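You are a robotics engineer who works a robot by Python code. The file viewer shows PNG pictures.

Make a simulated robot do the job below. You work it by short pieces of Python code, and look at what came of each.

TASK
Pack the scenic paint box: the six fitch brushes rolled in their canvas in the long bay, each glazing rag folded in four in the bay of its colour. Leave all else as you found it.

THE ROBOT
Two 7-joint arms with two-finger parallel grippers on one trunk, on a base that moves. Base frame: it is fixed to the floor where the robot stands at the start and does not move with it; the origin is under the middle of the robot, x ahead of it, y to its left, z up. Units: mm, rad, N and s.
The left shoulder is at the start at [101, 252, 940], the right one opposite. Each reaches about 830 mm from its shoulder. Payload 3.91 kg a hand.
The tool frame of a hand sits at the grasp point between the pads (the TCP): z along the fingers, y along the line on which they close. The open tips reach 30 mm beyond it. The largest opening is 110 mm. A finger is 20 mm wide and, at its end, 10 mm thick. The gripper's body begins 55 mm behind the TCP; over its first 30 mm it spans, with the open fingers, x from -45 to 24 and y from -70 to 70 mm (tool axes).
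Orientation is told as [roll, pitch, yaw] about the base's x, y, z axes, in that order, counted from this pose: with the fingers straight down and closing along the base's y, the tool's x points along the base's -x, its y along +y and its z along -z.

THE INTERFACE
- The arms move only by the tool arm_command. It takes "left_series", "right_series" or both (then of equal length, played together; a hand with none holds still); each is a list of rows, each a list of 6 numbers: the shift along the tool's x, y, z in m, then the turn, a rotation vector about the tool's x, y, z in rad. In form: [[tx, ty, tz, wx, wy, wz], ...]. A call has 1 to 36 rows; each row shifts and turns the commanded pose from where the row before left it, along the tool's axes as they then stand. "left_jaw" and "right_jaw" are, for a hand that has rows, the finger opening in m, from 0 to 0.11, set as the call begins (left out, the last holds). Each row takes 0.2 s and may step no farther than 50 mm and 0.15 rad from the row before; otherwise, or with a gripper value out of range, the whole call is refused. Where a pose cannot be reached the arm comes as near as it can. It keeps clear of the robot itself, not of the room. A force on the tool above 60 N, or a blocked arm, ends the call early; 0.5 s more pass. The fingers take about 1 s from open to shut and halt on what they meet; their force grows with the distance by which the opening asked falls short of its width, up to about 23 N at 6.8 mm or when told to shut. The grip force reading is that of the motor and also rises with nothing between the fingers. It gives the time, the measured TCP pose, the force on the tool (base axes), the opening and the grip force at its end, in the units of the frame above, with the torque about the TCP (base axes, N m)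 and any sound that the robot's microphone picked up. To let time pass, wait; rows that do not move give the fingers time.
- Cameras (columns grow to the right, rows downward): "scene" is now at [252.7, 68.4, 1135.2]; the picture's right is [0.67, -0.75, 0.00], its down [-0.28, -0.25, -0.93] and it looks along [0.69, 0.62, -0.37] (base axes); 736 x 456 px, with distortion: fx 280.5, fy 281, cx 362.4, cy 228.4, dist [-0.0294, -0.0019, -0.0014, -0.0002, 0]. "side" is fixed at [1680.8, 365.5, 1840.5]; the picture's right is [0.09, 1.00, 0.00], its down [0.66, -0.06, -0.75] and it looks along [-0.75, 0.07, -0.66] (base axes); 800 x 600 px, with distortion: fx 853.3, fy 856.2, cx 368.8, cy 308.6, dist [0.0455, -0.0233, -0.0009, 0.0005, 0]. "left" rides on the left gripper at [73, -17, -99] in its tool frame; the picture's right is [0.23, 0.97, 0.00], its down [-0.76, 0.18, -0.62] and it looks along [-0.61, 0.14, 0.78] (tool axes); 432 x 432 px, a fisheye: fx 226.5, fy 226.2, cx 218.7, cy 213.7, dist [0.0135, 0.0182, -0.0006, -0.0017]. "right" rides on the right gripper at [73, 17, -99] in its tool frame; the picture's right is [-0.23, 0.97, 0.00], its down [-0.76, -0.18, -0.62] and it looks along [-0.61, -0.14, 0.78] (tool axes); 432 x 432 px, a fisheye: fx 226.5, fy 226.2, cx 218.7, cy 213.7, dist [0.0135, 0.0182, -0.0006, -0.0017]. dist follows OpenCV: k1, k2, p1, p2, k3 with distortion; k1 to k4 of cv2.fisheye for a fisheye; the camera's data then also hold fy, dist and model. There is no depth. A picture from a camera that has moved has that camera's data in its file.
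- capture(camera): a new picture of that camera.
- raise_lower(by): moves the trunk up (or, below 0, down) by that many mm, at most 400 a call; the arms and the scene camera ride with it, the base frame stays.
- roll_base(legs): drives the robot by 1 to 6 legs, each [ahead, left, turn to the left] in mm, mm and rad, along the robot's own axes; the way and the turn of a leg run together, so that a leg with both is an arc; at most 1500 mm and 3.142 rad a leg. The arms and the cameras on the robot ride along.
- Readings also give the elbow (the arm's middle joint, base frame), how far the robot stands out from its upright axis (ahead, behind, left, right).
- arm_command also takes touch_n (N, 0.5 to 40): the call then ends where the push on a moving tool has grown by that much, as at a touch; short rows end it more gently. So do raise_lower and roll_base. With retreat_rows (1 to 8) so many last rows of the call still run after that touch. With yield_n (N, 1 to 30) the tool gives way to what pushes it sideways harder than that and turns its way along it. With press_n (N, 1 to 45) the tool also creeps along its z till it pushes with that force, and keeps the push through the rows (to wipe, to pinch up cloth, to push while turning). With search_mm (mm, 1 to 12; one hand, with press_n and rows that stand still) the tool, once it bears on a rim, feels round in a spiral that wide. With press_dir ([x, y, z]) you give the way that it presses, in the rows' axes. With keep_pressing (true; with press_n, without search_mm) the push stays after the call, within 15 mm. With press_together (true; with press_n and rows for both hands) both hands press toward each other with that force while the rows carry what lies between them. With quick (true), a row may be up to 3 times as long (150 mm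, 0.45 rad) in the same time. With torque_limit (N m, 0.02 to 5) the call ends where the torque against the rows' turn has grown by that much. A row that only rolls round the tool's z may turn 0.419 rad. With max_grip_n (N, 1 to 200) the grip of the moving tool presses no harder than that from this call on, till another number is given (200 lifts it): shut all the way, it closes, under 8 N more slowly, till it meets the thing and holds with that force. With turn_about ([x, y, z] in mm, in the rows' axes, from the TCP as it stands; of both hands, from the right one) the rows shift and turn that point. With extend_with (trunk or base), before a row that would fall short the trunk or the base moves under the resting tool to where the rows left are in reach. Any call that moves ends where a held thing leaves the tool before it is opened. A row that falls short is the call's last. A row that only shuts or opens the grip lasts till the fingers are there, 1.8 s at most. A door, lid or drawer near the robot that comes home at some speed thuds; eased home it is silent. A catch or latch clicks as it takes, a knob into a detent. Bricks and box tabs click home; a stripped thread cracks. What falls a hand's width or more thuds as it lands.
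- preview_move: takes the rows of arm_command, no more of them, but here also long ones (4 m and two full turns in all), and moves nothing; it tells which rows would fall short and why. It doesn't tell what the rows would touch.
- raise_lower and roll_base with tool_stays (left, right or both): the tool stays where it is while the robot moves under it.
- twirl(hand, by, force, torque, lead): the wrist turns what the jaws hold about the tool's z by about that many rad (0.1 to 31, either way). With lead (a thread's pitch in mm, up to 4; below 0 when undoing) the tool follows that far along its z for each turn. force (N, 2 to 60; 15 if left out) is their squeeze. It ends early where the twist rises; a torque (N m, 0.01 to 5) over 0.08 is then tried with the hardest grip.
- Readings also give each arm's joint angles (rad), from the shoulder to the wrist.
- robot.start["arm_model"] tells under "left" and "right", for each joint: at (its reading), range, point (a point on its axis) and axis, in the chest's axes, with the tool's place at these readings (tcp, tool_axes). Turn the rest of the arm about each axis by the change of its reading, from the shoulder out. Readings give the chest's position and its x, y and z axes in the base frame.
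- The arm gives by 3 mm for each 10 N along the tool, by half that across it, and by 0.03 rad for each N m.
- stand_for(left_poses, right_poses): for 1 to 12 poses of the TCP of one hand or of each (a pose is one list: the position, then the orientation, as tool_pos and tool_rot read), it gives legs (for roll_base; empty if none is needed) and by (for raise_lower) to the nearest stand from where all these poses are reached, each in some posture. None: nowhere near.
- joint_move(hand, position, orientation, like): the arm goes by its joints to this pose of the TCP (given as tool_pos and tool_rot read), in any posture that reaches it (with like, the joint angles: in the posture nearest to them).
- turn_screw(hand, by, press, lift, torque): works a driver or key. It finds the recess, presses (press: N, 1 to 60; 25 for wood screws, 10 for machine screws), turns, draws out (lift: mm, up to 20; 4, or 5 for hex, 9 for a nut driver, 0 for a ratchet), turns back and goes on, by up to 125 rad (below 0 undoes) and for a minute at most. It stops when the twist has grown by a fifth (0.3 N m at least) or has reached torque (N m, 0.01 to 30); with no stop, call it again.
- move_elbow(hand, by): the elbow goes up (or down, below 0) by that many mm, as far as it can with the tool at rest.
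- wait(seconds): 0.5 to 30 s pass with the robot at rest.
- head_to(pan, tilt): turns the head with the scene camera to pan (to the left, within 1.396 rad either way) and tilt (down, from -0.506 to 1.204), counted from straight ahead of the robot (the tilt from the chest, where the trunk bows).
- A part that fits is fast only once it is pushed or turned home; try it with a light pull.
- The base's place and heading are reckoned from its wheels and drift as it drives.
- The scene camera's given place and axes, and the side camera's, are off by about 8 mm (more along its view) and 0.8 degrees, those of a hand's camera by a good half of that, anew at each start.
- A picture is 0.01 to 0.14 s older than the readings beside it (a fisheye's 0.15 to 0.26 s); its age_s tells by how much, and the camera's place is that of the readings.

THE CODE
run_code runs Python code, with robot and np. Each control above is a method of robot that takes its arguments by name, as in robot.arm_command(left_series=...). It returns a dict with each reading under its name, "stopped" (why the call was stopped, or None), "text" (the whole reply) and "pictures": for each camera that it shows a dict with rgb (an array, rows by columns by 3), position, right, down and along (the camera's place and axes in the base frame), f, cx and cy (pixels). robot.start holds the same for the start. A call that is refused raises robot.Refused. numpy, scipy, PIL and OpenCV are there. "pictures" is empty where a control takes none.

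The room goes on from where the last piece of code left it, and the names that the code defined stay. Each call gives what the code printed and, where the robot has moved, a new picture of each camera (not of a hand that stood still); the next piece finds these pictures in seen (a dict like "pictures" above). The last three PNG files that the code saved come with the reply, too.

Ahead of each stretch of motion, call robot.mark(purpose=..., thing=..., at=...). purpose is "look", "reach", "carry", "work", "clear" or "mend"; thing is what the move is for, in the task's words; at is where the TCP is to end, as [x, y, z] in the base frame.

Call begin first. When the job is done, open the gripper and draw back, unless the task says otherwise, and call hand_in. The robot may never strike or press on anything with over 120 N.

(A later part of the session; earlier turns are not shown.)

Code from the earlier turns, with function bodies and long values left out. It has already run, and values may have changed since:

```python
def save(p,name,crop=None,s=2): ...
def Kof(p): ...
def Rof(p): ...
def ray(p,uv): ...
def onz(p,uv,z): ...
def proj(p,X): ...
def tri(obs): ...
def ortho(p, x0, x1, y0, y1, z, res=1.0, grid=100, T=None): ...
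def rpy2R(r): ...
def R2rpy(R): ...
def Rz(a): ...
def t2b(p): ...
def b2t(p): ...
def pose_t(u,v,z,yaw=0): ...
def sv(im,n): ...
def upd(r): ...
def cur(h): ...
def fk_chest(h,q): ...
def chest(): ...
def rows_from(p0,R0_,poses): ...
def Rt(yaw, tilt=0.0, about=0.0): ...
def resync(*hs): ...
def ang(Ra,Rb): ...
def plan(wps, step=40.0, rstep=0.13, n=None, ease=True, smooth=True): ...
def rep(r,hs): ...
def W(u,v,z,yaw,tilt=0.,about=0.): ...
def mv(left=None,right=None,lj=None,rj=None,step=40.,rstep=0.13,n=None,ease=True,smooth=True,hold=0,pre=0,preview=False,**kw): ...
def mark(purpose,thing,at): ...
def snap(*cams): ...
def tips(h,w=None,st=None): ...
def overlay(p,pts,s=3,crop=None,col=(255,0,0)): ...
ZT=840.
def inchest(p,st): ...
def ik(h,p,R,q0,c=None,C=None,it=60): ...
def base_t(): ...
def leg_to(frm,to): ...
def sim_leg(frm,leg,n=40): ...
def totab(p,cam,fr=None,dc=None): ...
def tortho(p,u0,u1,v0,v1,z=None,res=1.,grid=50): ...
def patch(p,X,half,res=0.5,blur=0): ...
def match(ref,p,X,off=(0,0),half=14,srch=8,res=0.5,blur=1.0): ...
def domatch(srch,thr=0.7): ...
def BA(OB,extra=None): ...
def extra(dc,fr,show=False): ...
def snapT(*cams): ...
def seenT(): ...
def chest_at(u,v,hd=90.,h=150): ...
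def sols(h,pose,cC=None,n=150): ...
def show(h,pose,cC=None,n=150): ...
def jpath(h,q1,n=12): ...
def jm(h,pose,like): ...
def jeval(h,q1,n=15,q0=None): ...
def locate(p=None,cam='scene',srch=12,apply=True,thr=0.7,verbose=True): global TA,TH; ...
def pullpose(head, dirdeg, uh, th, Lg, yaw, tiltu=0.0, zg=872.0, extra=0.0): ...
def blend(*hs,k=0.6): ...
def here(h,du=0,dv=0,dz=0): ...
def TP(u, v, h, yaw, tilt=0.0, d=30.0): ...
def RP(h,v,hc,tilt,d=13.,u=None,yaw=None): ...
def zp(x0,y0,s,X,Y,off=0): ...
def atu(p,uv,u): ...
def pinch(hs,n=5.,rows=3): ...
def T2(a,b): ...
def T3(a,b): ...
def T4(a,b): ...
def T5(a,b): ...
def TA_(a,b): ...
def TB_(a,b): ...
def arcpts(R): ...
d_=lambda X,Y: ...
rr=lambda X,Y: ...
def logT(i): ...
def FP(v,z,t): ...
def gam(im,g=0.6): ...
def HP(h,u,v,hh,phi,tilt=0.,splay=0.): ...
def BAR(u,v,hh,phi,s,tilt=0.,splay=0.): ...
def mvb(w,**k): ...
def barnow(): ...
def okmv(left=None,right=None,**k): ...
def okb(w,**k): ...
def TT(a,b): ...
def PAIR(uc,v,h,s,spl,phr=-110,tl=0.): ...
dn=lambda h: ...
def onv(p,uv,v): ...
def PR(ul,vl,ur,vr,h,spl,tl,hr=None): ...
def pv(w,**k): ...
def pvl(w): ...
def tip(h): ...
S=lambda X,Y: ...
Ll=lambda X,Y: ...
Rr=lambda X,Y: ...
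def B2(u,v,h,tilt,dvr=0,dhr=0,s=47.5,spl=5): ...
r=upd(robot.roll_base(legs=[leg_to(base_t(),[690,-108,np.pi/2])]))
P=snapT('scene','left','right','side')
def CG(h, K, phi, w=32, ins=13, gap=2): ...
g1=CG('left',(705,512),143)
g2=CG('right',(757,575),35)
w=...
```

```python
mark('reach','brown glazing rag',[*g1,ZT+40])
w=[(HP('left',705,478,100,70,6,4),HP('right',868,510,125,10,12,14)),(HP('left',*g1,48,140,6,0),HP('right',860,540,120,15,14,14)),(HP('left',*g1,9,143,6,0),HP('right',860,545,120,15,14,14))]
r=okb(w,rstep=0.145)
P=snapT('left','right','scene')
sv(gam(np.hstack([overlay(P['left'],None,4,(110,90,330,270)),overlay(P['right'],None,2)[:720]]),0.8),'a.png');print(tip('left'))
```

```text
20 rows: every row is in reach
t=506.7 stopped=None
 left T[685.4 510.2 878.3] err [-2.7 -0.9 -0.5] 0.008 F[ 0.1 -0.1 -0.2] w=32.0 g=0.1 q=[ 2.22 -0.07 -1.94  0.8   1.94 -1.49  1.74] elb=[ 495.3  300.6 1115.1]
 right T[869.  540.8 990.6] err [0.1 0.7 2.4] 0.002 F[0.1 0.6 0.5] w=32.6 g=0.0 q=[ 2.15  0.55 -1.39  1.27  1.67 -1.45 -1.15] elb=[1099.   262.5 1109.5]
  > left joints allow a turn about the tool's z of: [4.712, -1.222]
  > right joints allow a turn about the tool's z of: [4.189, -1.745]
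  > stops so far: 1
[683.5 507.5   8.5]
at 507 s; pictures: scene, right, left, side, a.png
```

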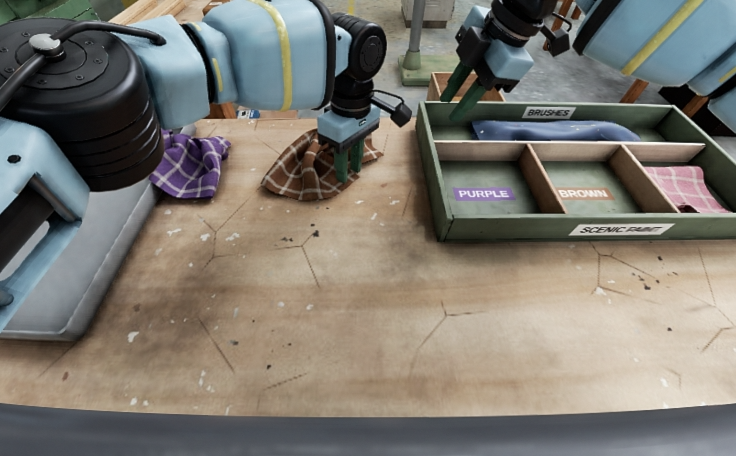

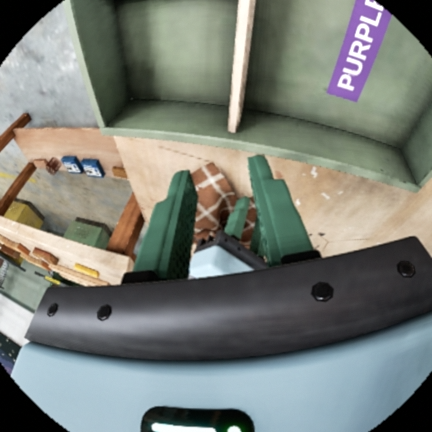

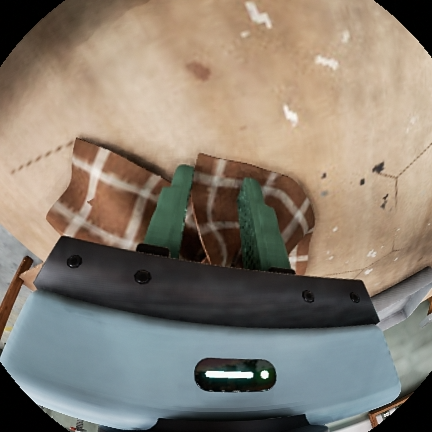

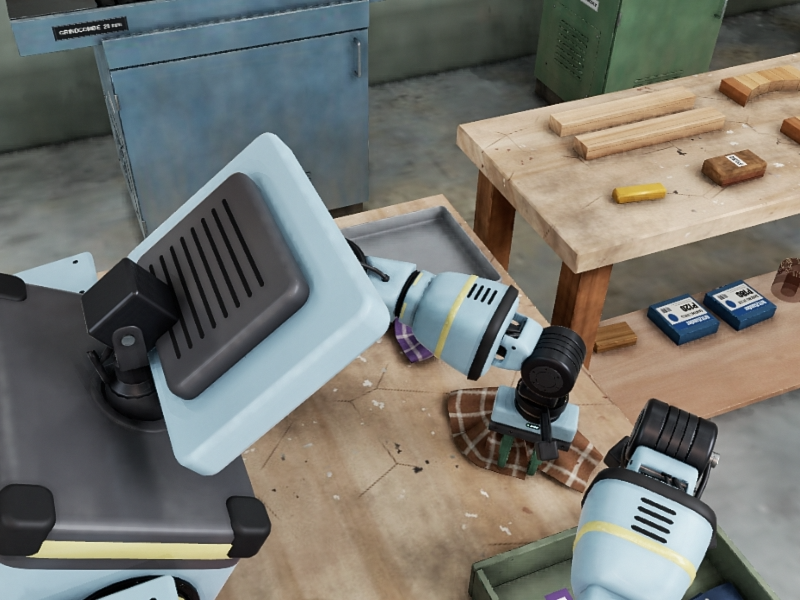

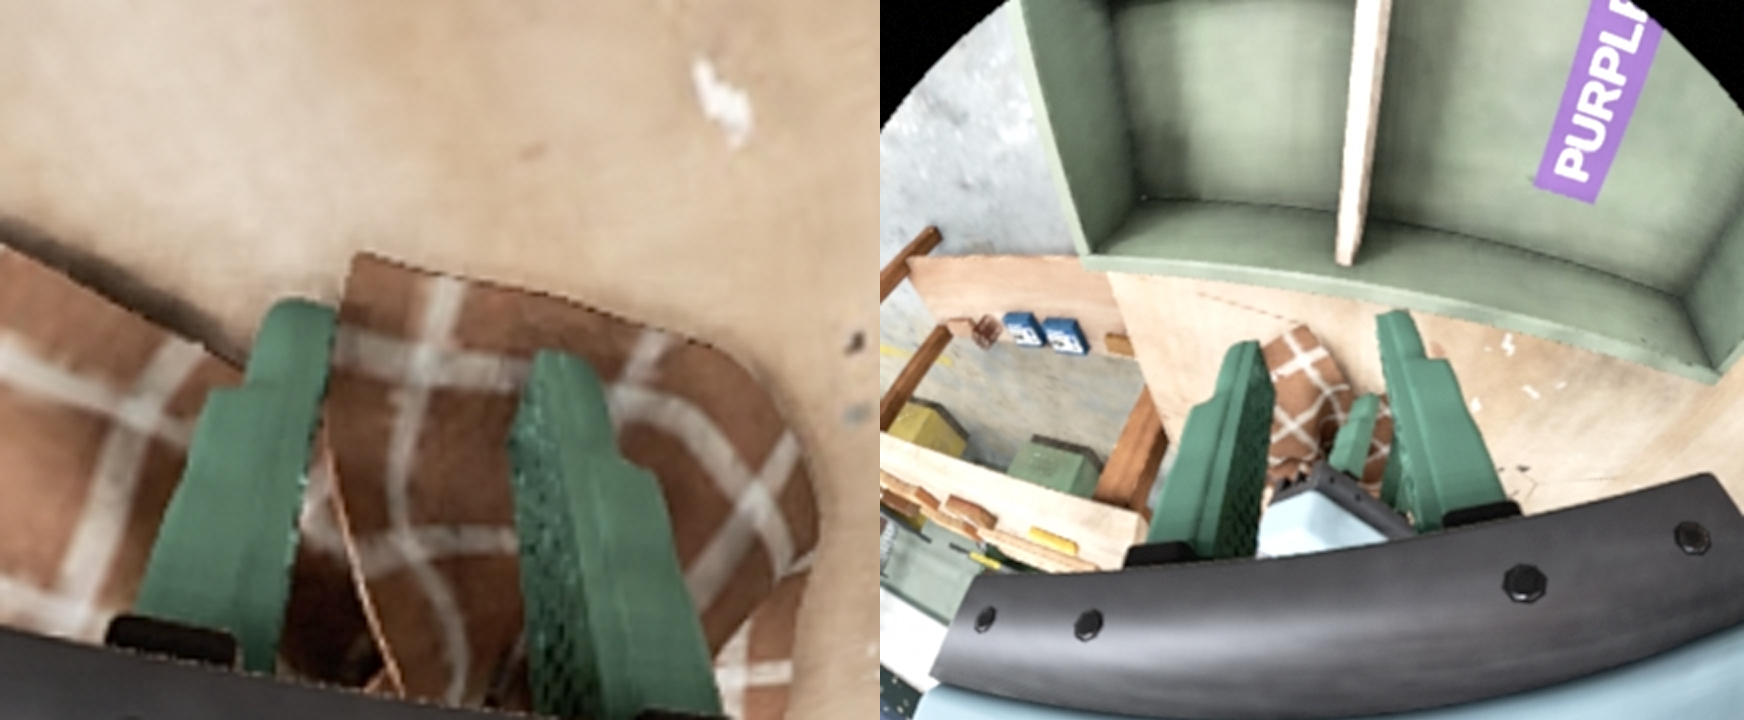

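```python
g1b=g1+[8.6,-5.2]
mark('reach','brown glazing rag',[*g1b,ZT+33])
r=mv(left=[HP('left',*g1b,4,143,6,0)],n=1,hold=2,press_n=5)
r=mv(left=[],hold=3,press_n=5,lj=0)
P=snapT('left');print(tip('left'))
sv(gam(overlay(P['left'],None,5,(110,90,330,270)),0.8),'a.png')
```

```text
t=507.6 stopped=None
 left T[693.1 506.2 872.3] err [-3.6  0.2 -1.5] 0.003 F[-3.   0.6  5.9] w=31.9 g=0.0 q=[ 2.21 -0.07 -1.94  0.82  1.93 -1.48  1.77] elb=[ 496.   302.6 1112.4]
  > left joints allow a turn about the tool's z of: [4.712, -1.222]
  > stops so far: 1
  resync left
t=508.6 stopped=None
 left T[695.5 503.5 875.2] err [ 2.4 -2.6  2.9] 0.004 F[ 1.6 -0.1  9. ] w=3.9 g=23.3 q=[ 2.21 -0.08 -1.94  0.81  1.94 -1.48  1.77] elb=[ 498.5  300.6 1113.7]
  > left joints allow a turn about the tool's z of: [4.712, -1.222]
  > stops so far: 1
  resync left
[693.6 501.1   5.4]
at 509 s; pictures: scene, left, side, a.png
```

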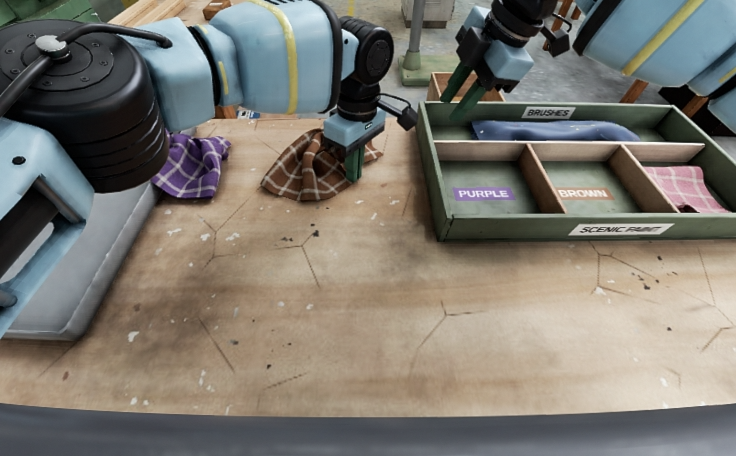

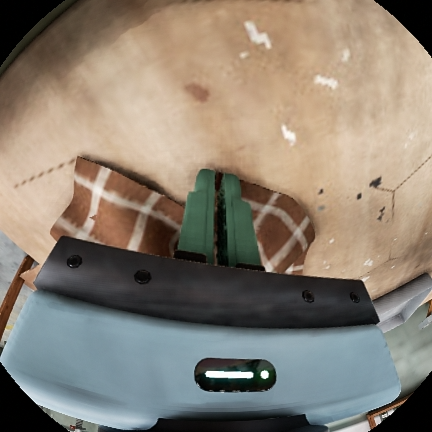

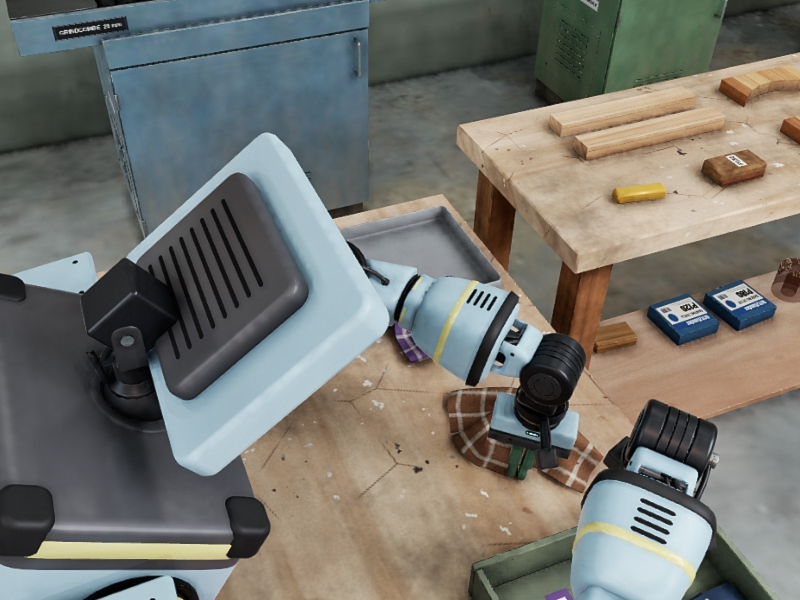

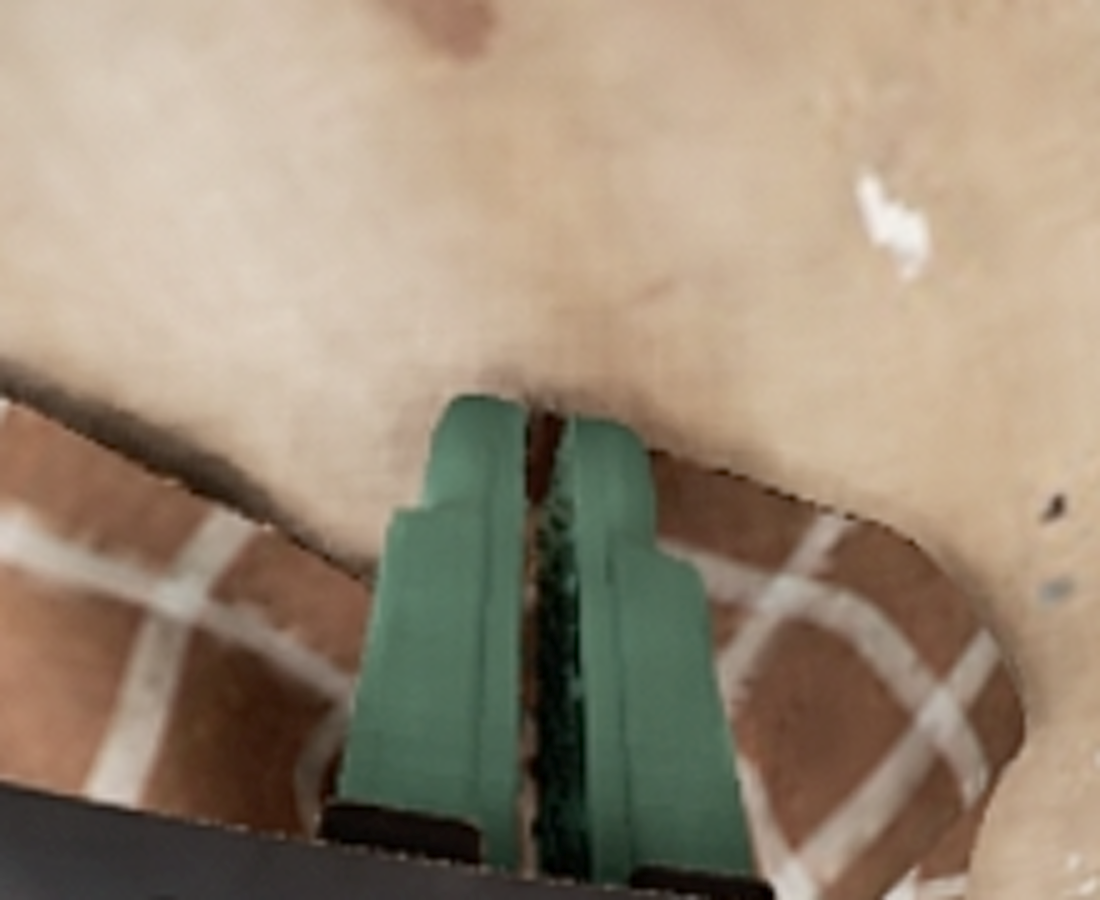

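```python
mark('reach','brown glazing rag',[*g2,ZT+45])
w=[(HP('left',680,492,35,135,5,3),HP('right',830,550,112,22,13,10)),(HP('left',640,470,65,100,0,10),HP('right',780,565,88,30,11,4)),(HP('left',612,460,80,72,0,18),HP('right',742,576,30,35,8,0))]
r=okb(w,step=30)
P=snapT('left','right','scene')
sv(gam(np.hstack([overlay(P['left'],None,2)[:720],overlay(P['right'],None,4,(110,90,330,270))]),0.8),'a.png');sv(gam(np.hstack([tortho(P['right'],660,820,500,660,res=0.25,z=ZT+2,grid=20),tortho(P['scene'],660,820,500,660,res=0.25,z=ZT+2,grid=20)]),0.8),'b.png');print(tip('right'))
```

```text
11 rows: every row is in reach
t=511.3 stopped=None
 left T[608.7 451.4 947.1] err [-0.5  0.2 -1.4] 0.004 F[-0.   0.6 -0.3] w=2.0 g=23.3 q=[ 2.47  0.48 -1.91  1.77  1.59 -1.17  0.99] elb=[ 315.6  264.7 1183.6]
 right T[744.3 575.2 900.8] err [-0.1  2.6  1.1] 0.004 F[ 0.1 -0.3  0.1] w=32.6 g=0.1 q=[ 2.1   0.05 -1.54  0.76  1.53 -1.45 -1.47] elb=[ 936.1  299.1 1088.1]
  > left joints allow a turn about the tool's z of: [3.84, -1.92]
  > right joints allow a turn about the tool's z of: [4.363, -1.396]
  > stops so far: 1
[742.  578.6  31.1]
at 511 s; pictures: scene, right, left, side, a.png, b.png
```

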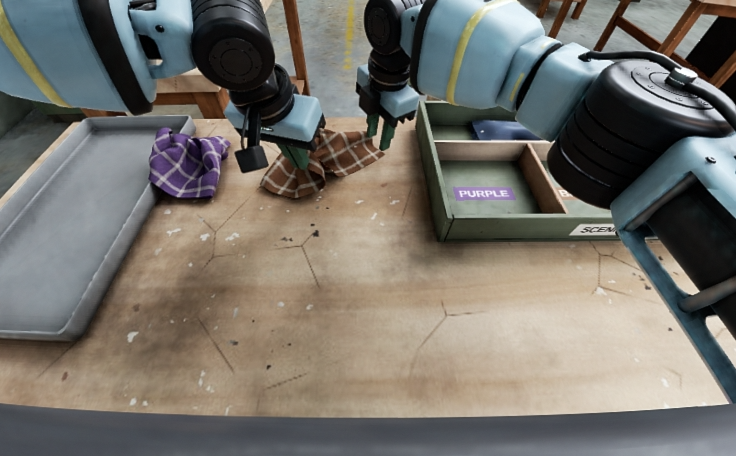

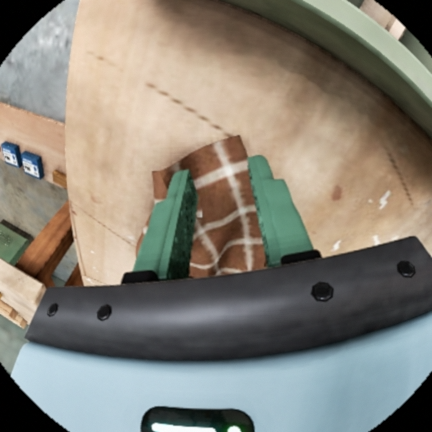

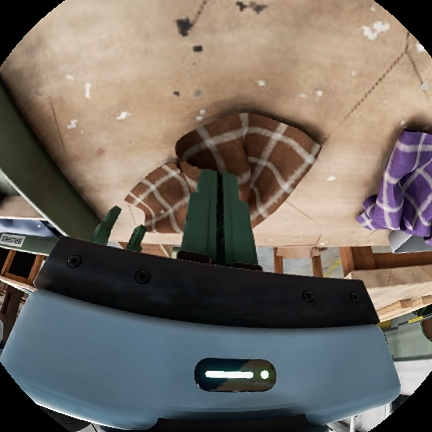

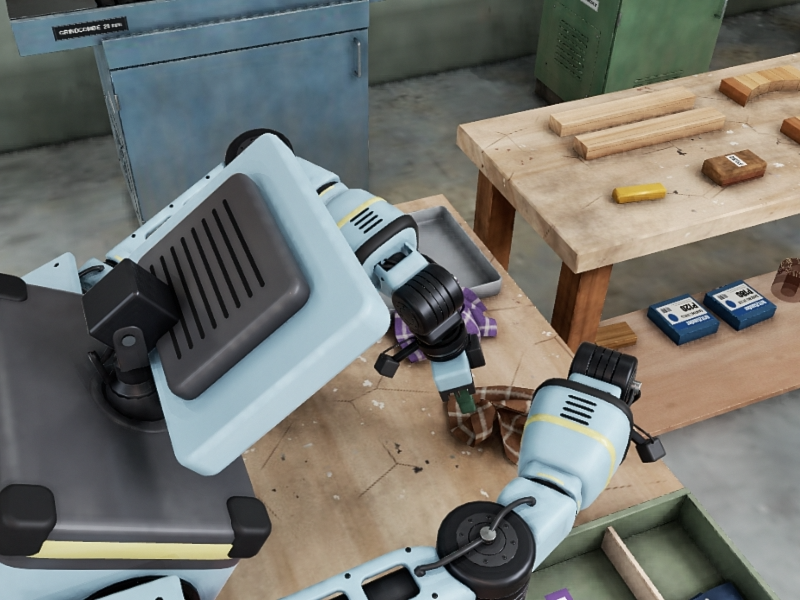

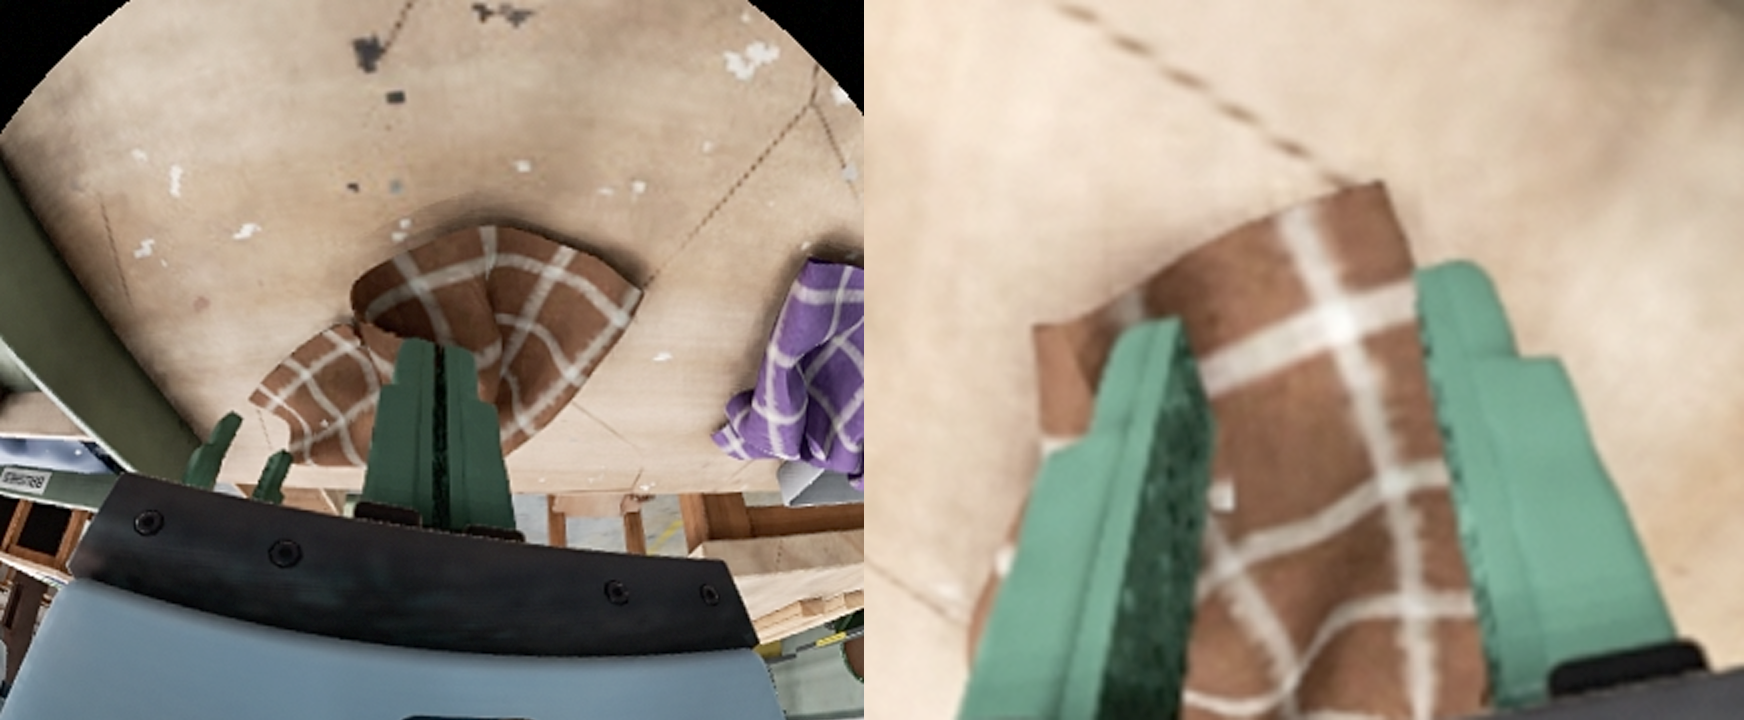

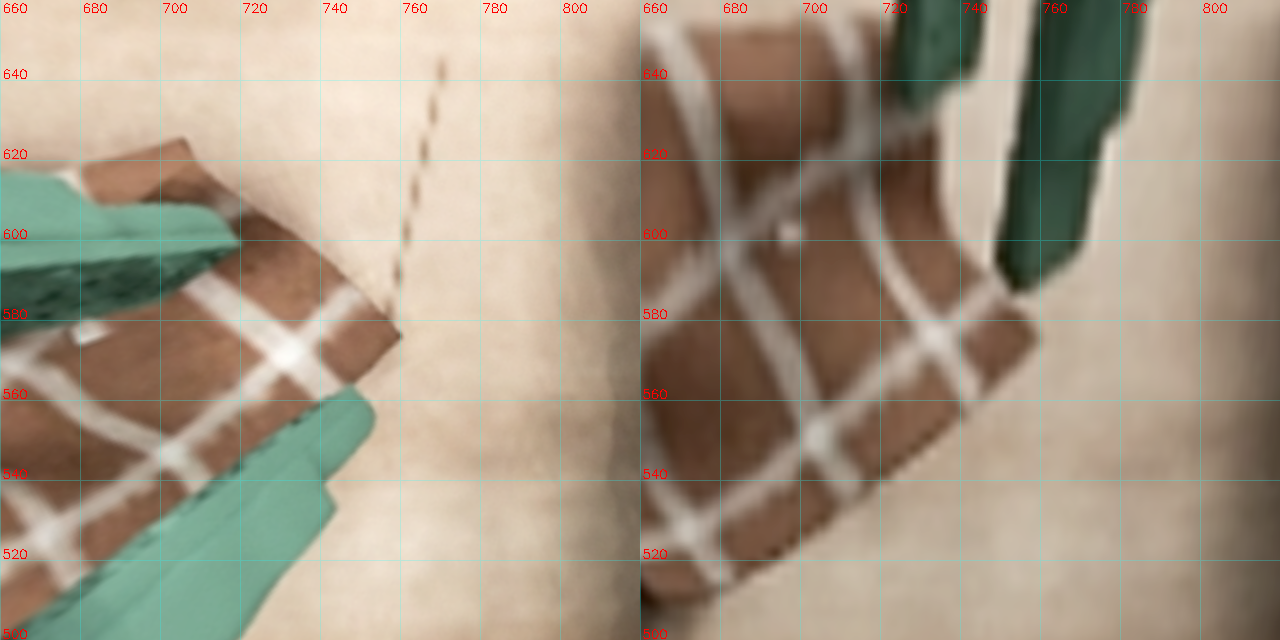

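```python
g2=CG('right',(759.5,575.5),43,ins=10)
mark('reach','brown glazing rag',[*g2,ZT+33])
r=okmv(right=[HP('right',g2[0],g2[1]-1.5,4,43,7,0)],step=14)
r=mv(right=[],hold=2,press_n=5)
print(tip('right'),g2)
P0=snapT('right')
r=mv(right=[],hold=3,press_n=5,rj=0)
P=snapT('right');print(tip('right'))
sv(gam(np.hstack([overlay(P0['right'],None,4,(110,90,330,270)),overlay(P['right'],None,4,(110,90,330,270))]),0.9),'a.png')
```

```text
3 rows: every row is in reach
t=512.2 stopped=None
 right T[744.6 575.  872.6] err [-0.5  0.2 -1.2] 0.004 F[ 0.4  0.6 -0.4] w=32.6 g=0.1 q=[ 2.06  0.03 -1.54  0.71  1.53 -1.42 -1.65] elb=[ 927.8  299.  1071.7]
  > right joints allow a turn about the tool's z of: [4.538, -1.222]
  > stops so far: 1
t=512.8 stopped=None
 right T[745.4 575.2 873.9] err [0.3 0.5 0.1] 0.007 F[0.  0.1 3.9] w=32.0 g=0.1 q=[ 2.05  0.03 -1.54  0.71  1.52 -1.42 -1.65] elb=[ 928.9  298.9 1069.8]
  > right joints allow a turn about the tool's z of: [4.538, -1.222]
  > stops so far: 1
  resync right
[742.9 578.1   4.1] [742.6 578.9]
t=514.4 stopped=None
 right T[744.6 576.2 873.1] err [-0.8  1.  -0.8] 0.003 F[ 1.  -0.5  6.2] w=0.0 g=17.7 q=[ 2.05  0.02 -1.54  0.7   1.52 -1.42 -1.66] elb=[ 928.9  296.7 1069.7]
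  > right joints allow a turn about the tool's z of: [4.538, -1.222]
  > stops so far: 1
  resync right
[742.  579.    3.3]
at 514 s; pictures: scene, right, side, a.png
```

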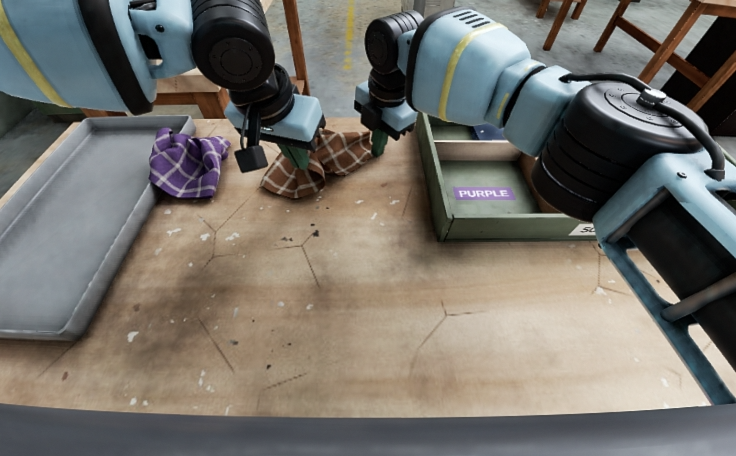

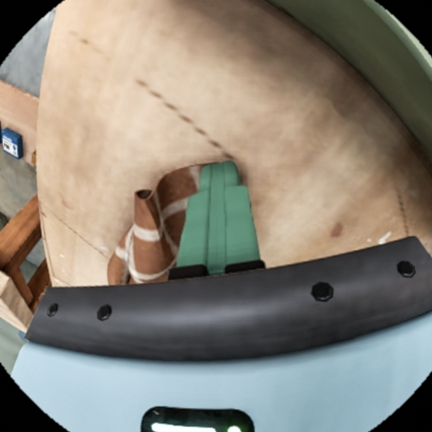

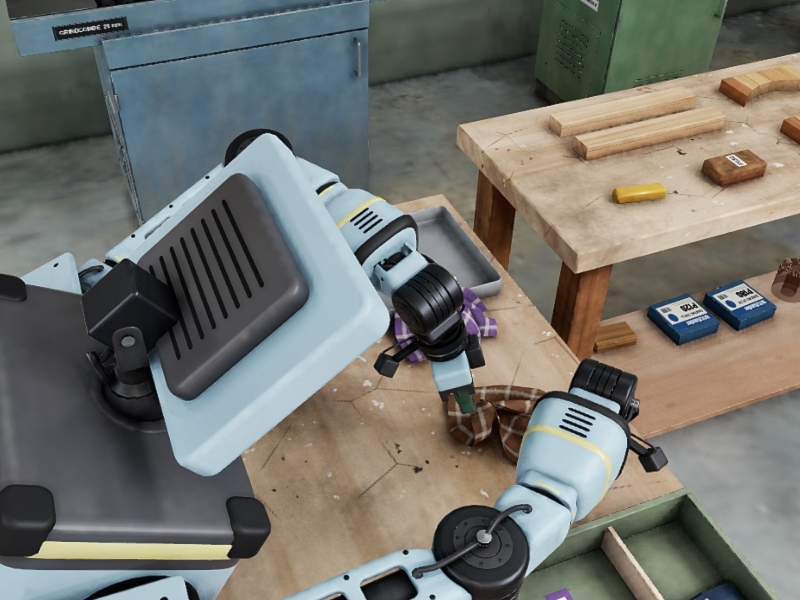

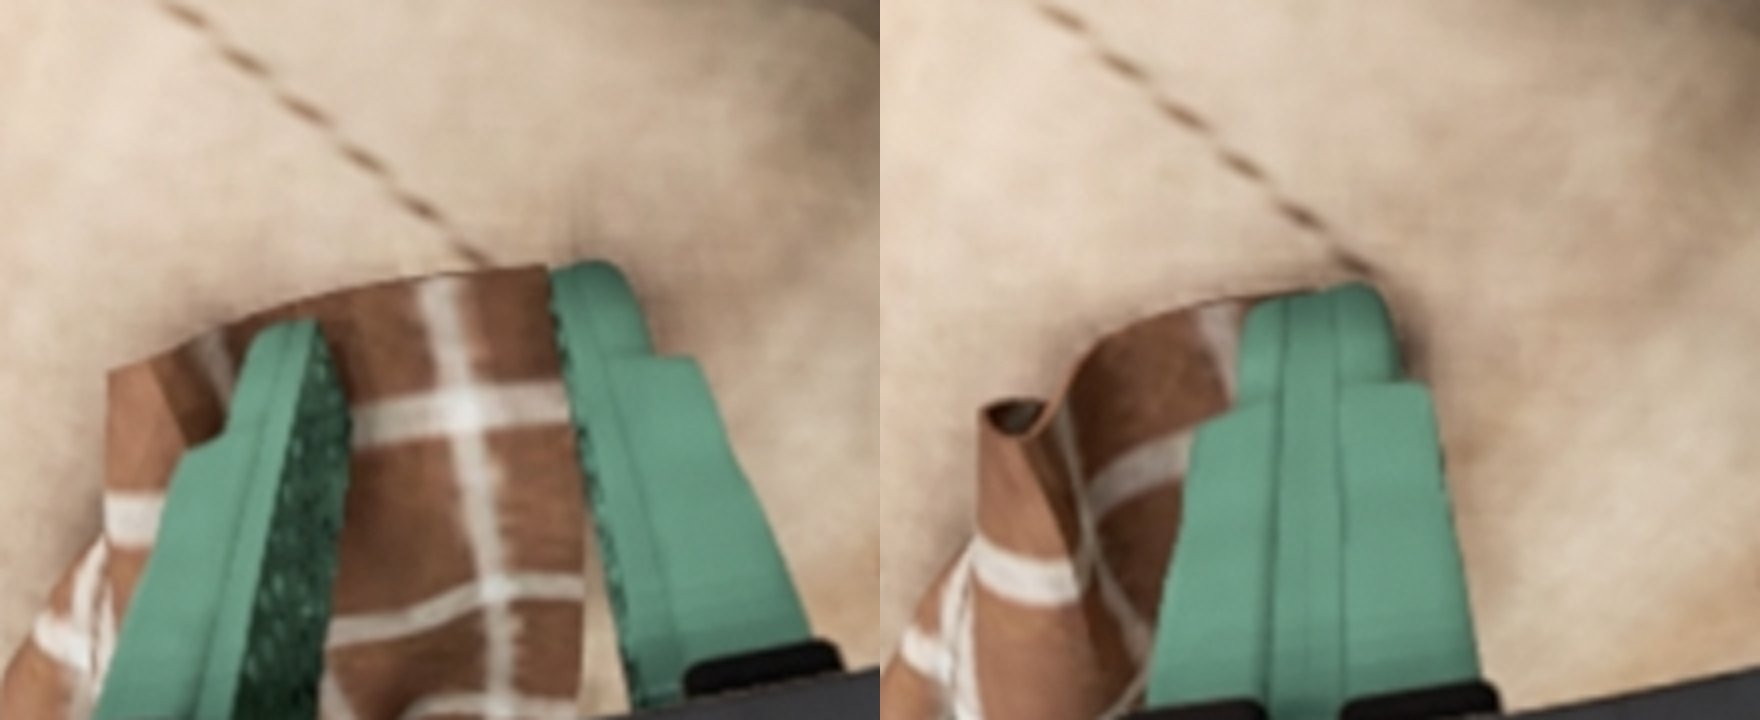

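```python
mark('mend','brown glazing rag',[735,588,ZT+45])
r=mv(right=[HP('right',738,583,17,43,4,0)],n=2)
r=mv(right=[HP('right',735,586,17,43,3,0)],n=1,hold=1,rj=36)
P=snapT('right','scene');print(tip('right'))
sv(gam(np.hstack([overlay(P['right'],None,4,(110,90,330,250)),tortho(P['right'],660,820,500,660,res=0.25,z=ZT+2,grid=20)]),0.9),'a.png')
```

```text
t=515.3 stopped=None
 right T[739.9 581.8 882.9] err [ 0.5  0.4 -4. ] 0.007 F[0.2 0.3 0.1] w=0.0 g=18.1 q=[ 2.07 -0.14 -1.53  0.4   1.54 -1.5  -1.8 ] elb=[ 872.7  292.6 1078.7]
  > right joints allow a turn about the tool's z of: [4.712, -1.222]
  > stops so far: 1
t=516.0 stopped=None
 right T[737.9 583.3 884. ] err [ 1.8 -1.5 -3. ] 0.009 F[ 0.6  0.9 -0.2] w=36.0 g=0.1 q=[ 2.08 -0.18 -1.54  0.33  1.53 -1.5  -1.83] elb=[ 860.2  290.9 1075.5]
  > right joints allow a turn about the tool's z of: [0.349, -1.047]
  > stops so far: 1
[736.9 584.7  14. ]
at 516 s; pictures: scene, right, side, a.png
```

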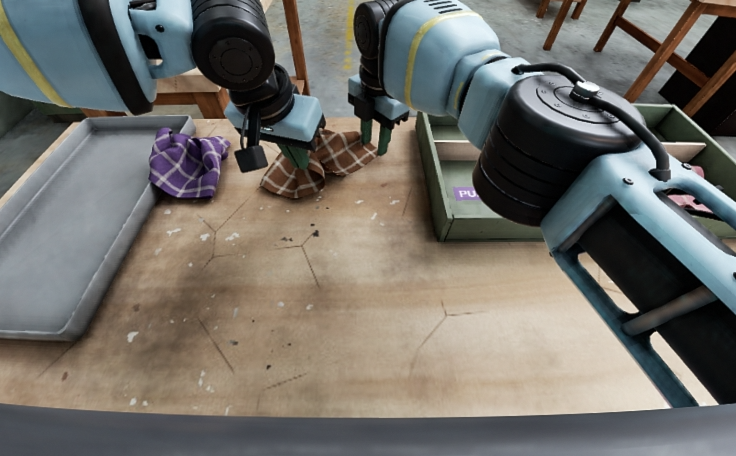

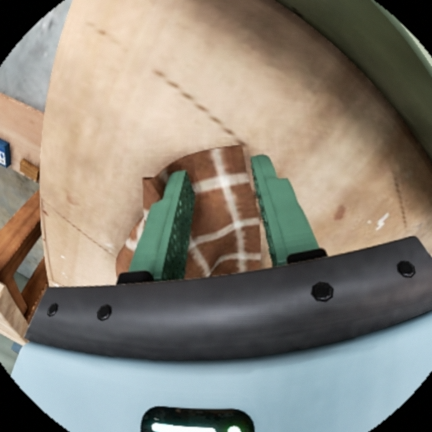

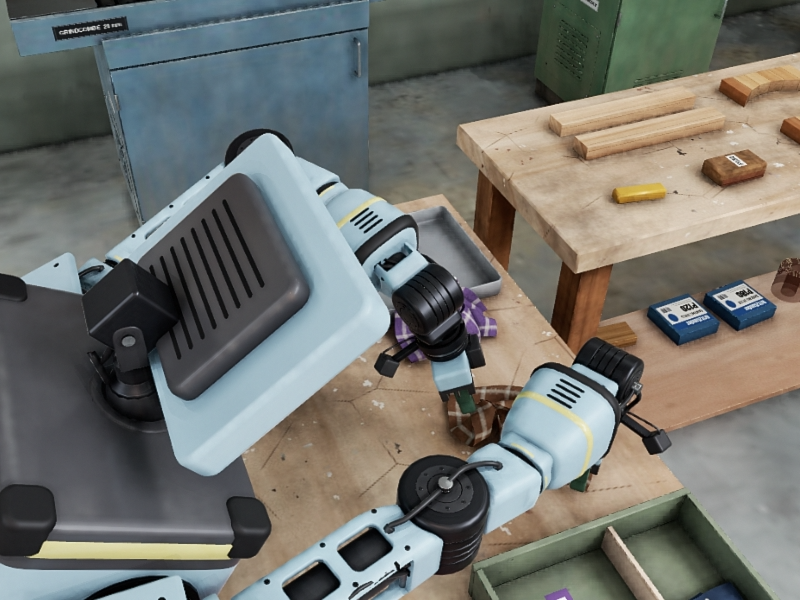

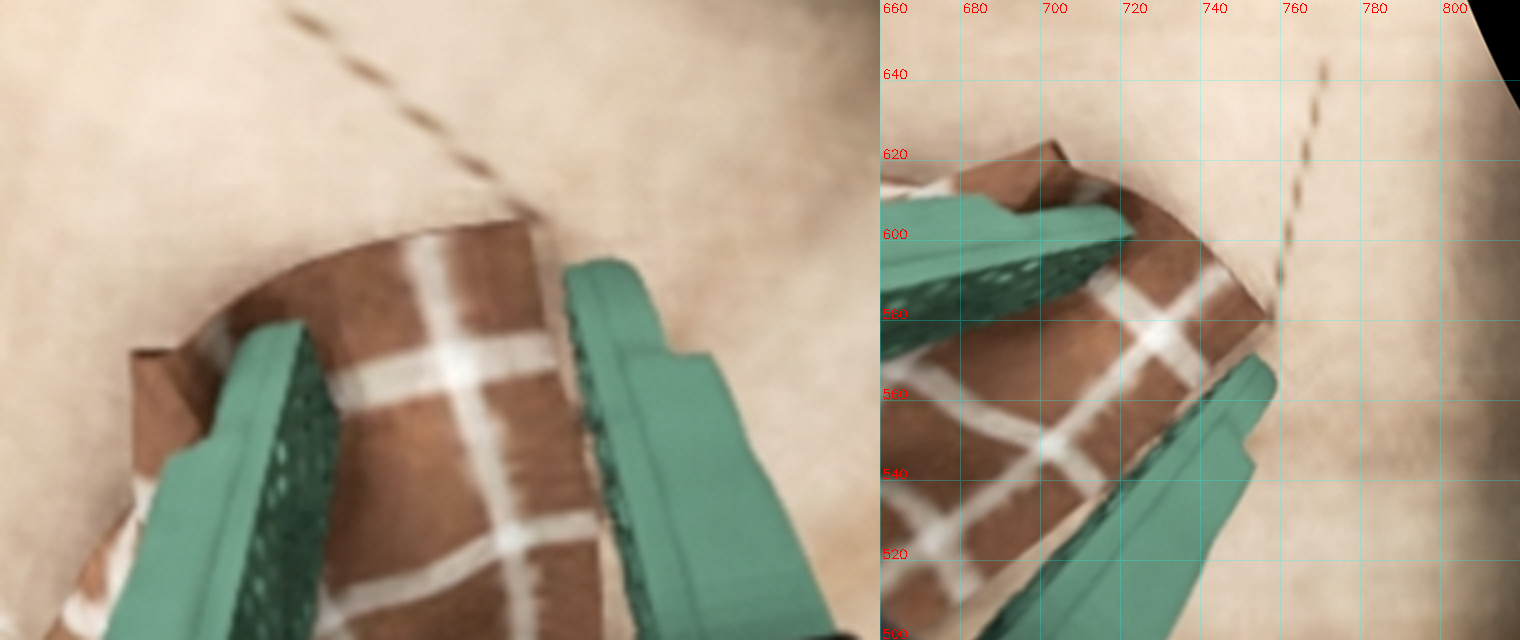

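```python
mark('mend','brown glazing rag',[740,583,ZT+33])
r=mv(right=[HP('right',739.5,583,6,45,3,0)],n=2,hold=2,press_n=5)
print(tip('right'))
P0=snapT('right')
sv(gam(overlay(P0['right'],None,4,(110,90,330,270)),0.9),'a.png')
```

```text
t=517.0 stopped=None
 right T[739.6 580.  872.7] err [-1.  -1.9 -3.3] 0.007 F[-2.2  0.5  9.8] w=35.8 g=0.1 q=[ 2.06 -0.14 -1.53  0.39  1.52 -1.49 -1.84] elb=[ 875.7  290.3 1073.2]
  > right joints allow a turn about the tool's z of: [4.712, -1.047]
  > stops so far: 1
  resync right
[738.4 581.2   2.8]
at 517 s; pictures: scene, right, side, a.png
```

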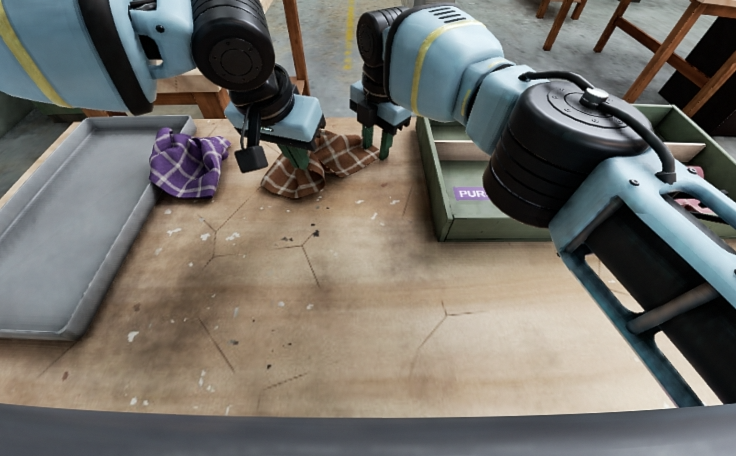

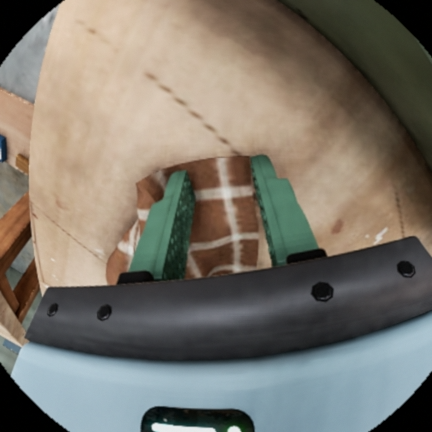

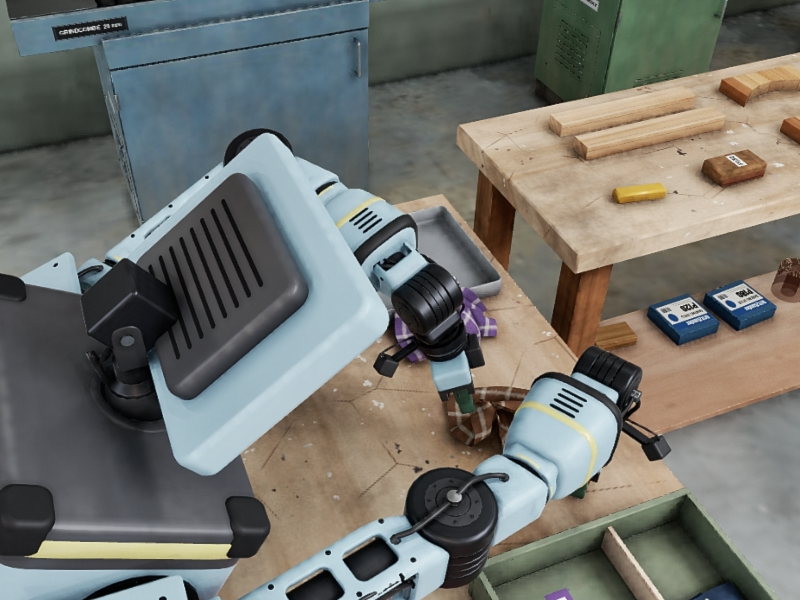

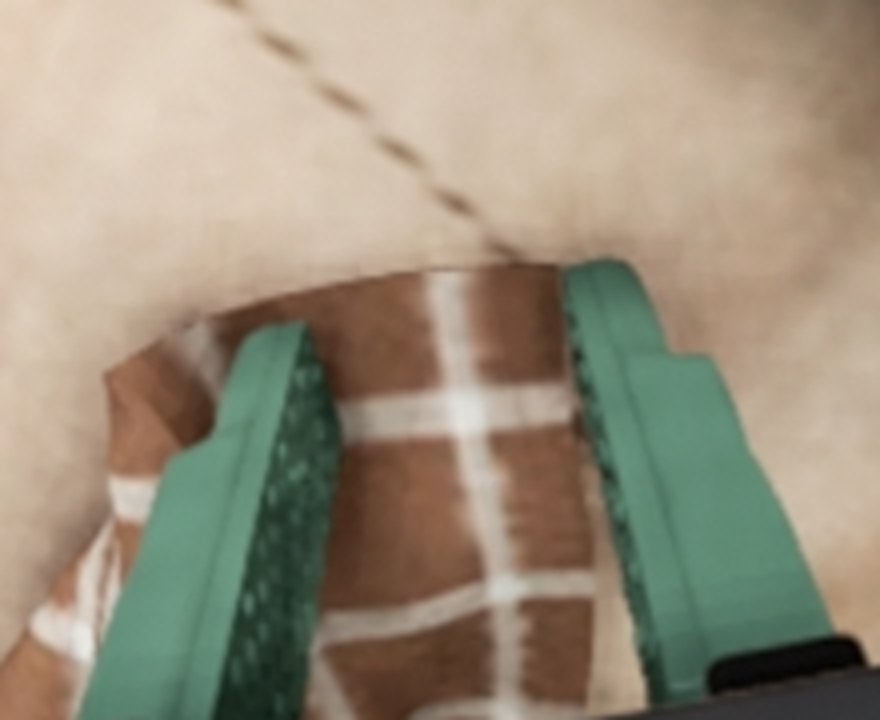

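```python
r=mv(right=[],hold=3,press_n=6,rj=0)
P=snapT('right');print(tip('right'))
sv(gam(overlay(P['right'],None,4,(110,90,330,270)),0.9),'a.png')
```

```text
t=518.5 stopped=None
 right T[741.9 580.8 872.4] err [ 2.4  0.8 -0.3] 0.006 F[-0.6  0.4  5.9] w=2.6 g=22.6 q=[ 2.06 -0.13 -1.52  0.41  1.52 -1.49 -1.83] elb=[ 879.   292.2 1071.2]
  > right joints allow a turn about the tool's z of: [4.712, -1.047]
  > stops so far: 1
  resync right
[740.6 582.1   2.5]
at 519 s; pictures: scene, right, side, a.png
```

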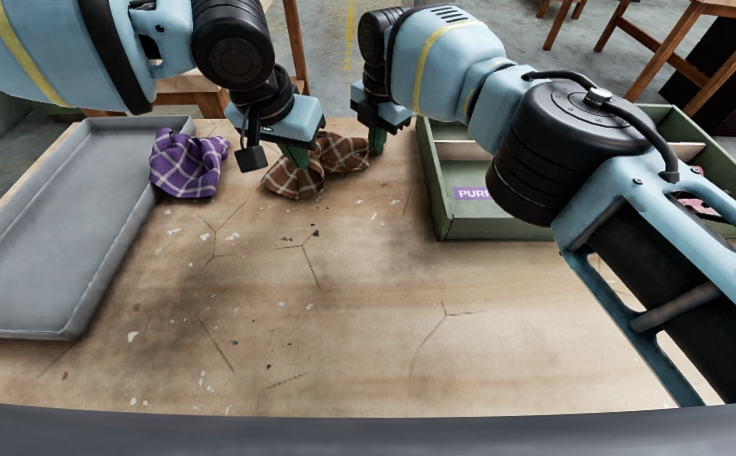

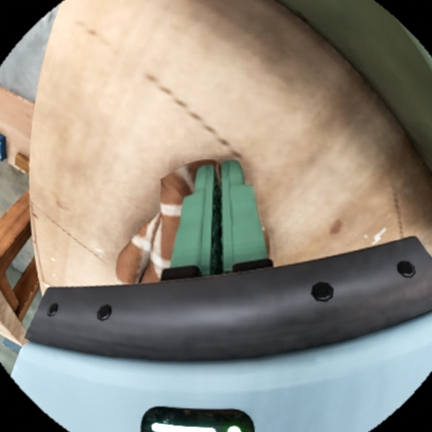

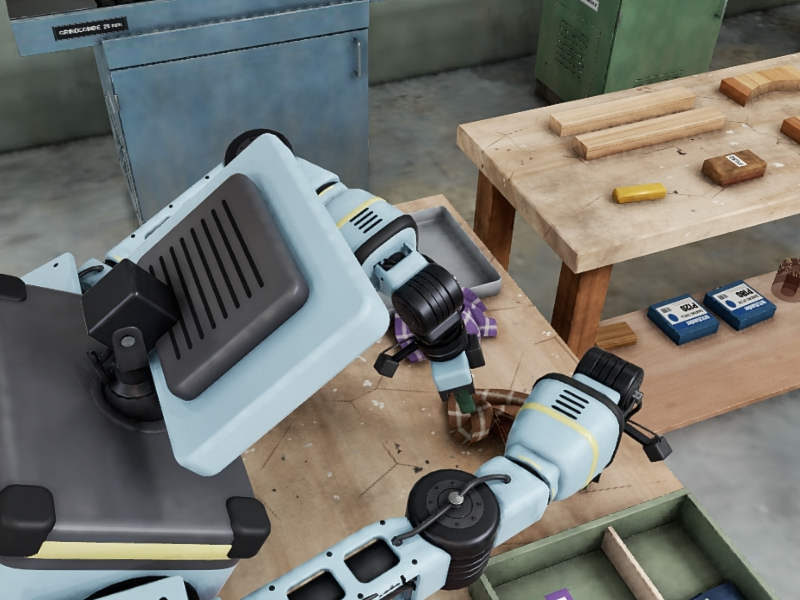

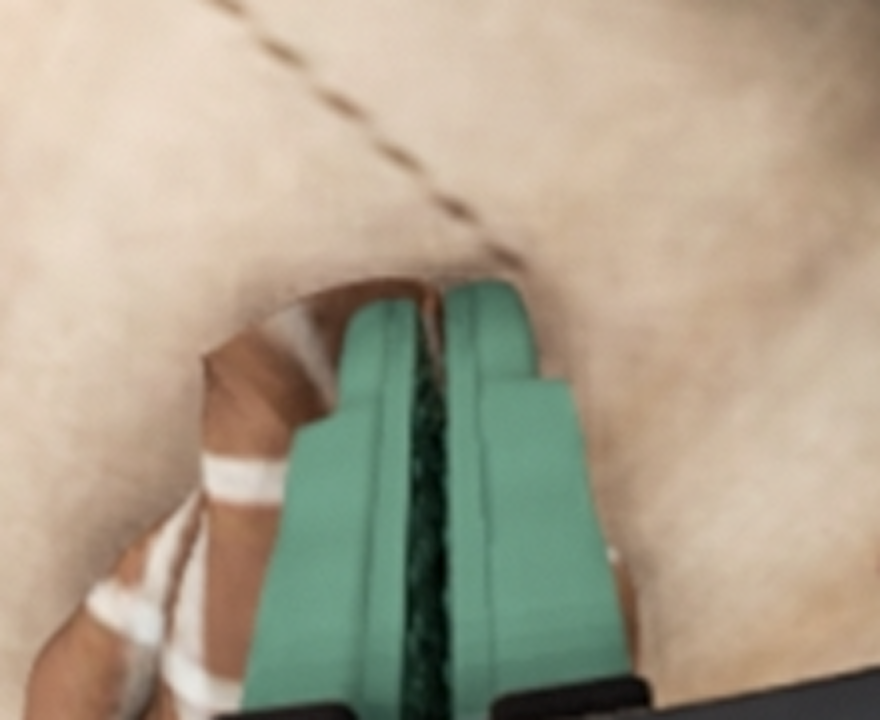

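```python
mark('work','brown glazing rag',[660,250,ZT+310])
w=[(HP('left',600,450,115,55,0,20),HP('right',755,545,70,32,8,6)),(HP('left',565,385,215,22,0,27),HP('right',778,420,205,12,5,22)),BAR(660,300,285,0,118,0,32),BAR(660,245,290,0,118,0,34)]
r=okb(w,step=35,hold=2)
P=snapT('scene','left','right')
sv(gam(overlay(P['scene'],None,2),0.7),'a.png');sv(gam(np.hstack([overlay(P['left'],None,2),overlay(P['right'],None,2)]),0.8),'b.png')
```

```text
15 rows: every row is in reach
t=522.3 stopped=None
 left T[ 522.8  244.4 1153.5] err [-2.4 -0.6 -1.4] 0.009 F[-0.4  0.3 -0.2] w=2.0 g=23.3 q=[ 2.59  1.08 -1.33  2.16  2.36 -1.4  -0.31] elb=[ 164.2  130.2 1178. ]
 right T[ 791.3  244.8 1153.4] err [-3.4 -0.2 -1.5] 0.008 F[ 0.4 -0.2 -1. ] w=2.6 g=22.1 q=[ 2.33  0.77 -1.03  2.13  2.15 -1.45 -0.03] elb=[1162.4  209.9 1157.7]
  > left joints allow a turn about the tool's z of: [3.142, -3.316]
  > right joints allow a turn about the tool's z of: [3.316, -3.142]
  > stops so far: 1
at 523 s; pictures: scene, right, left, side, a.png, b.png
```

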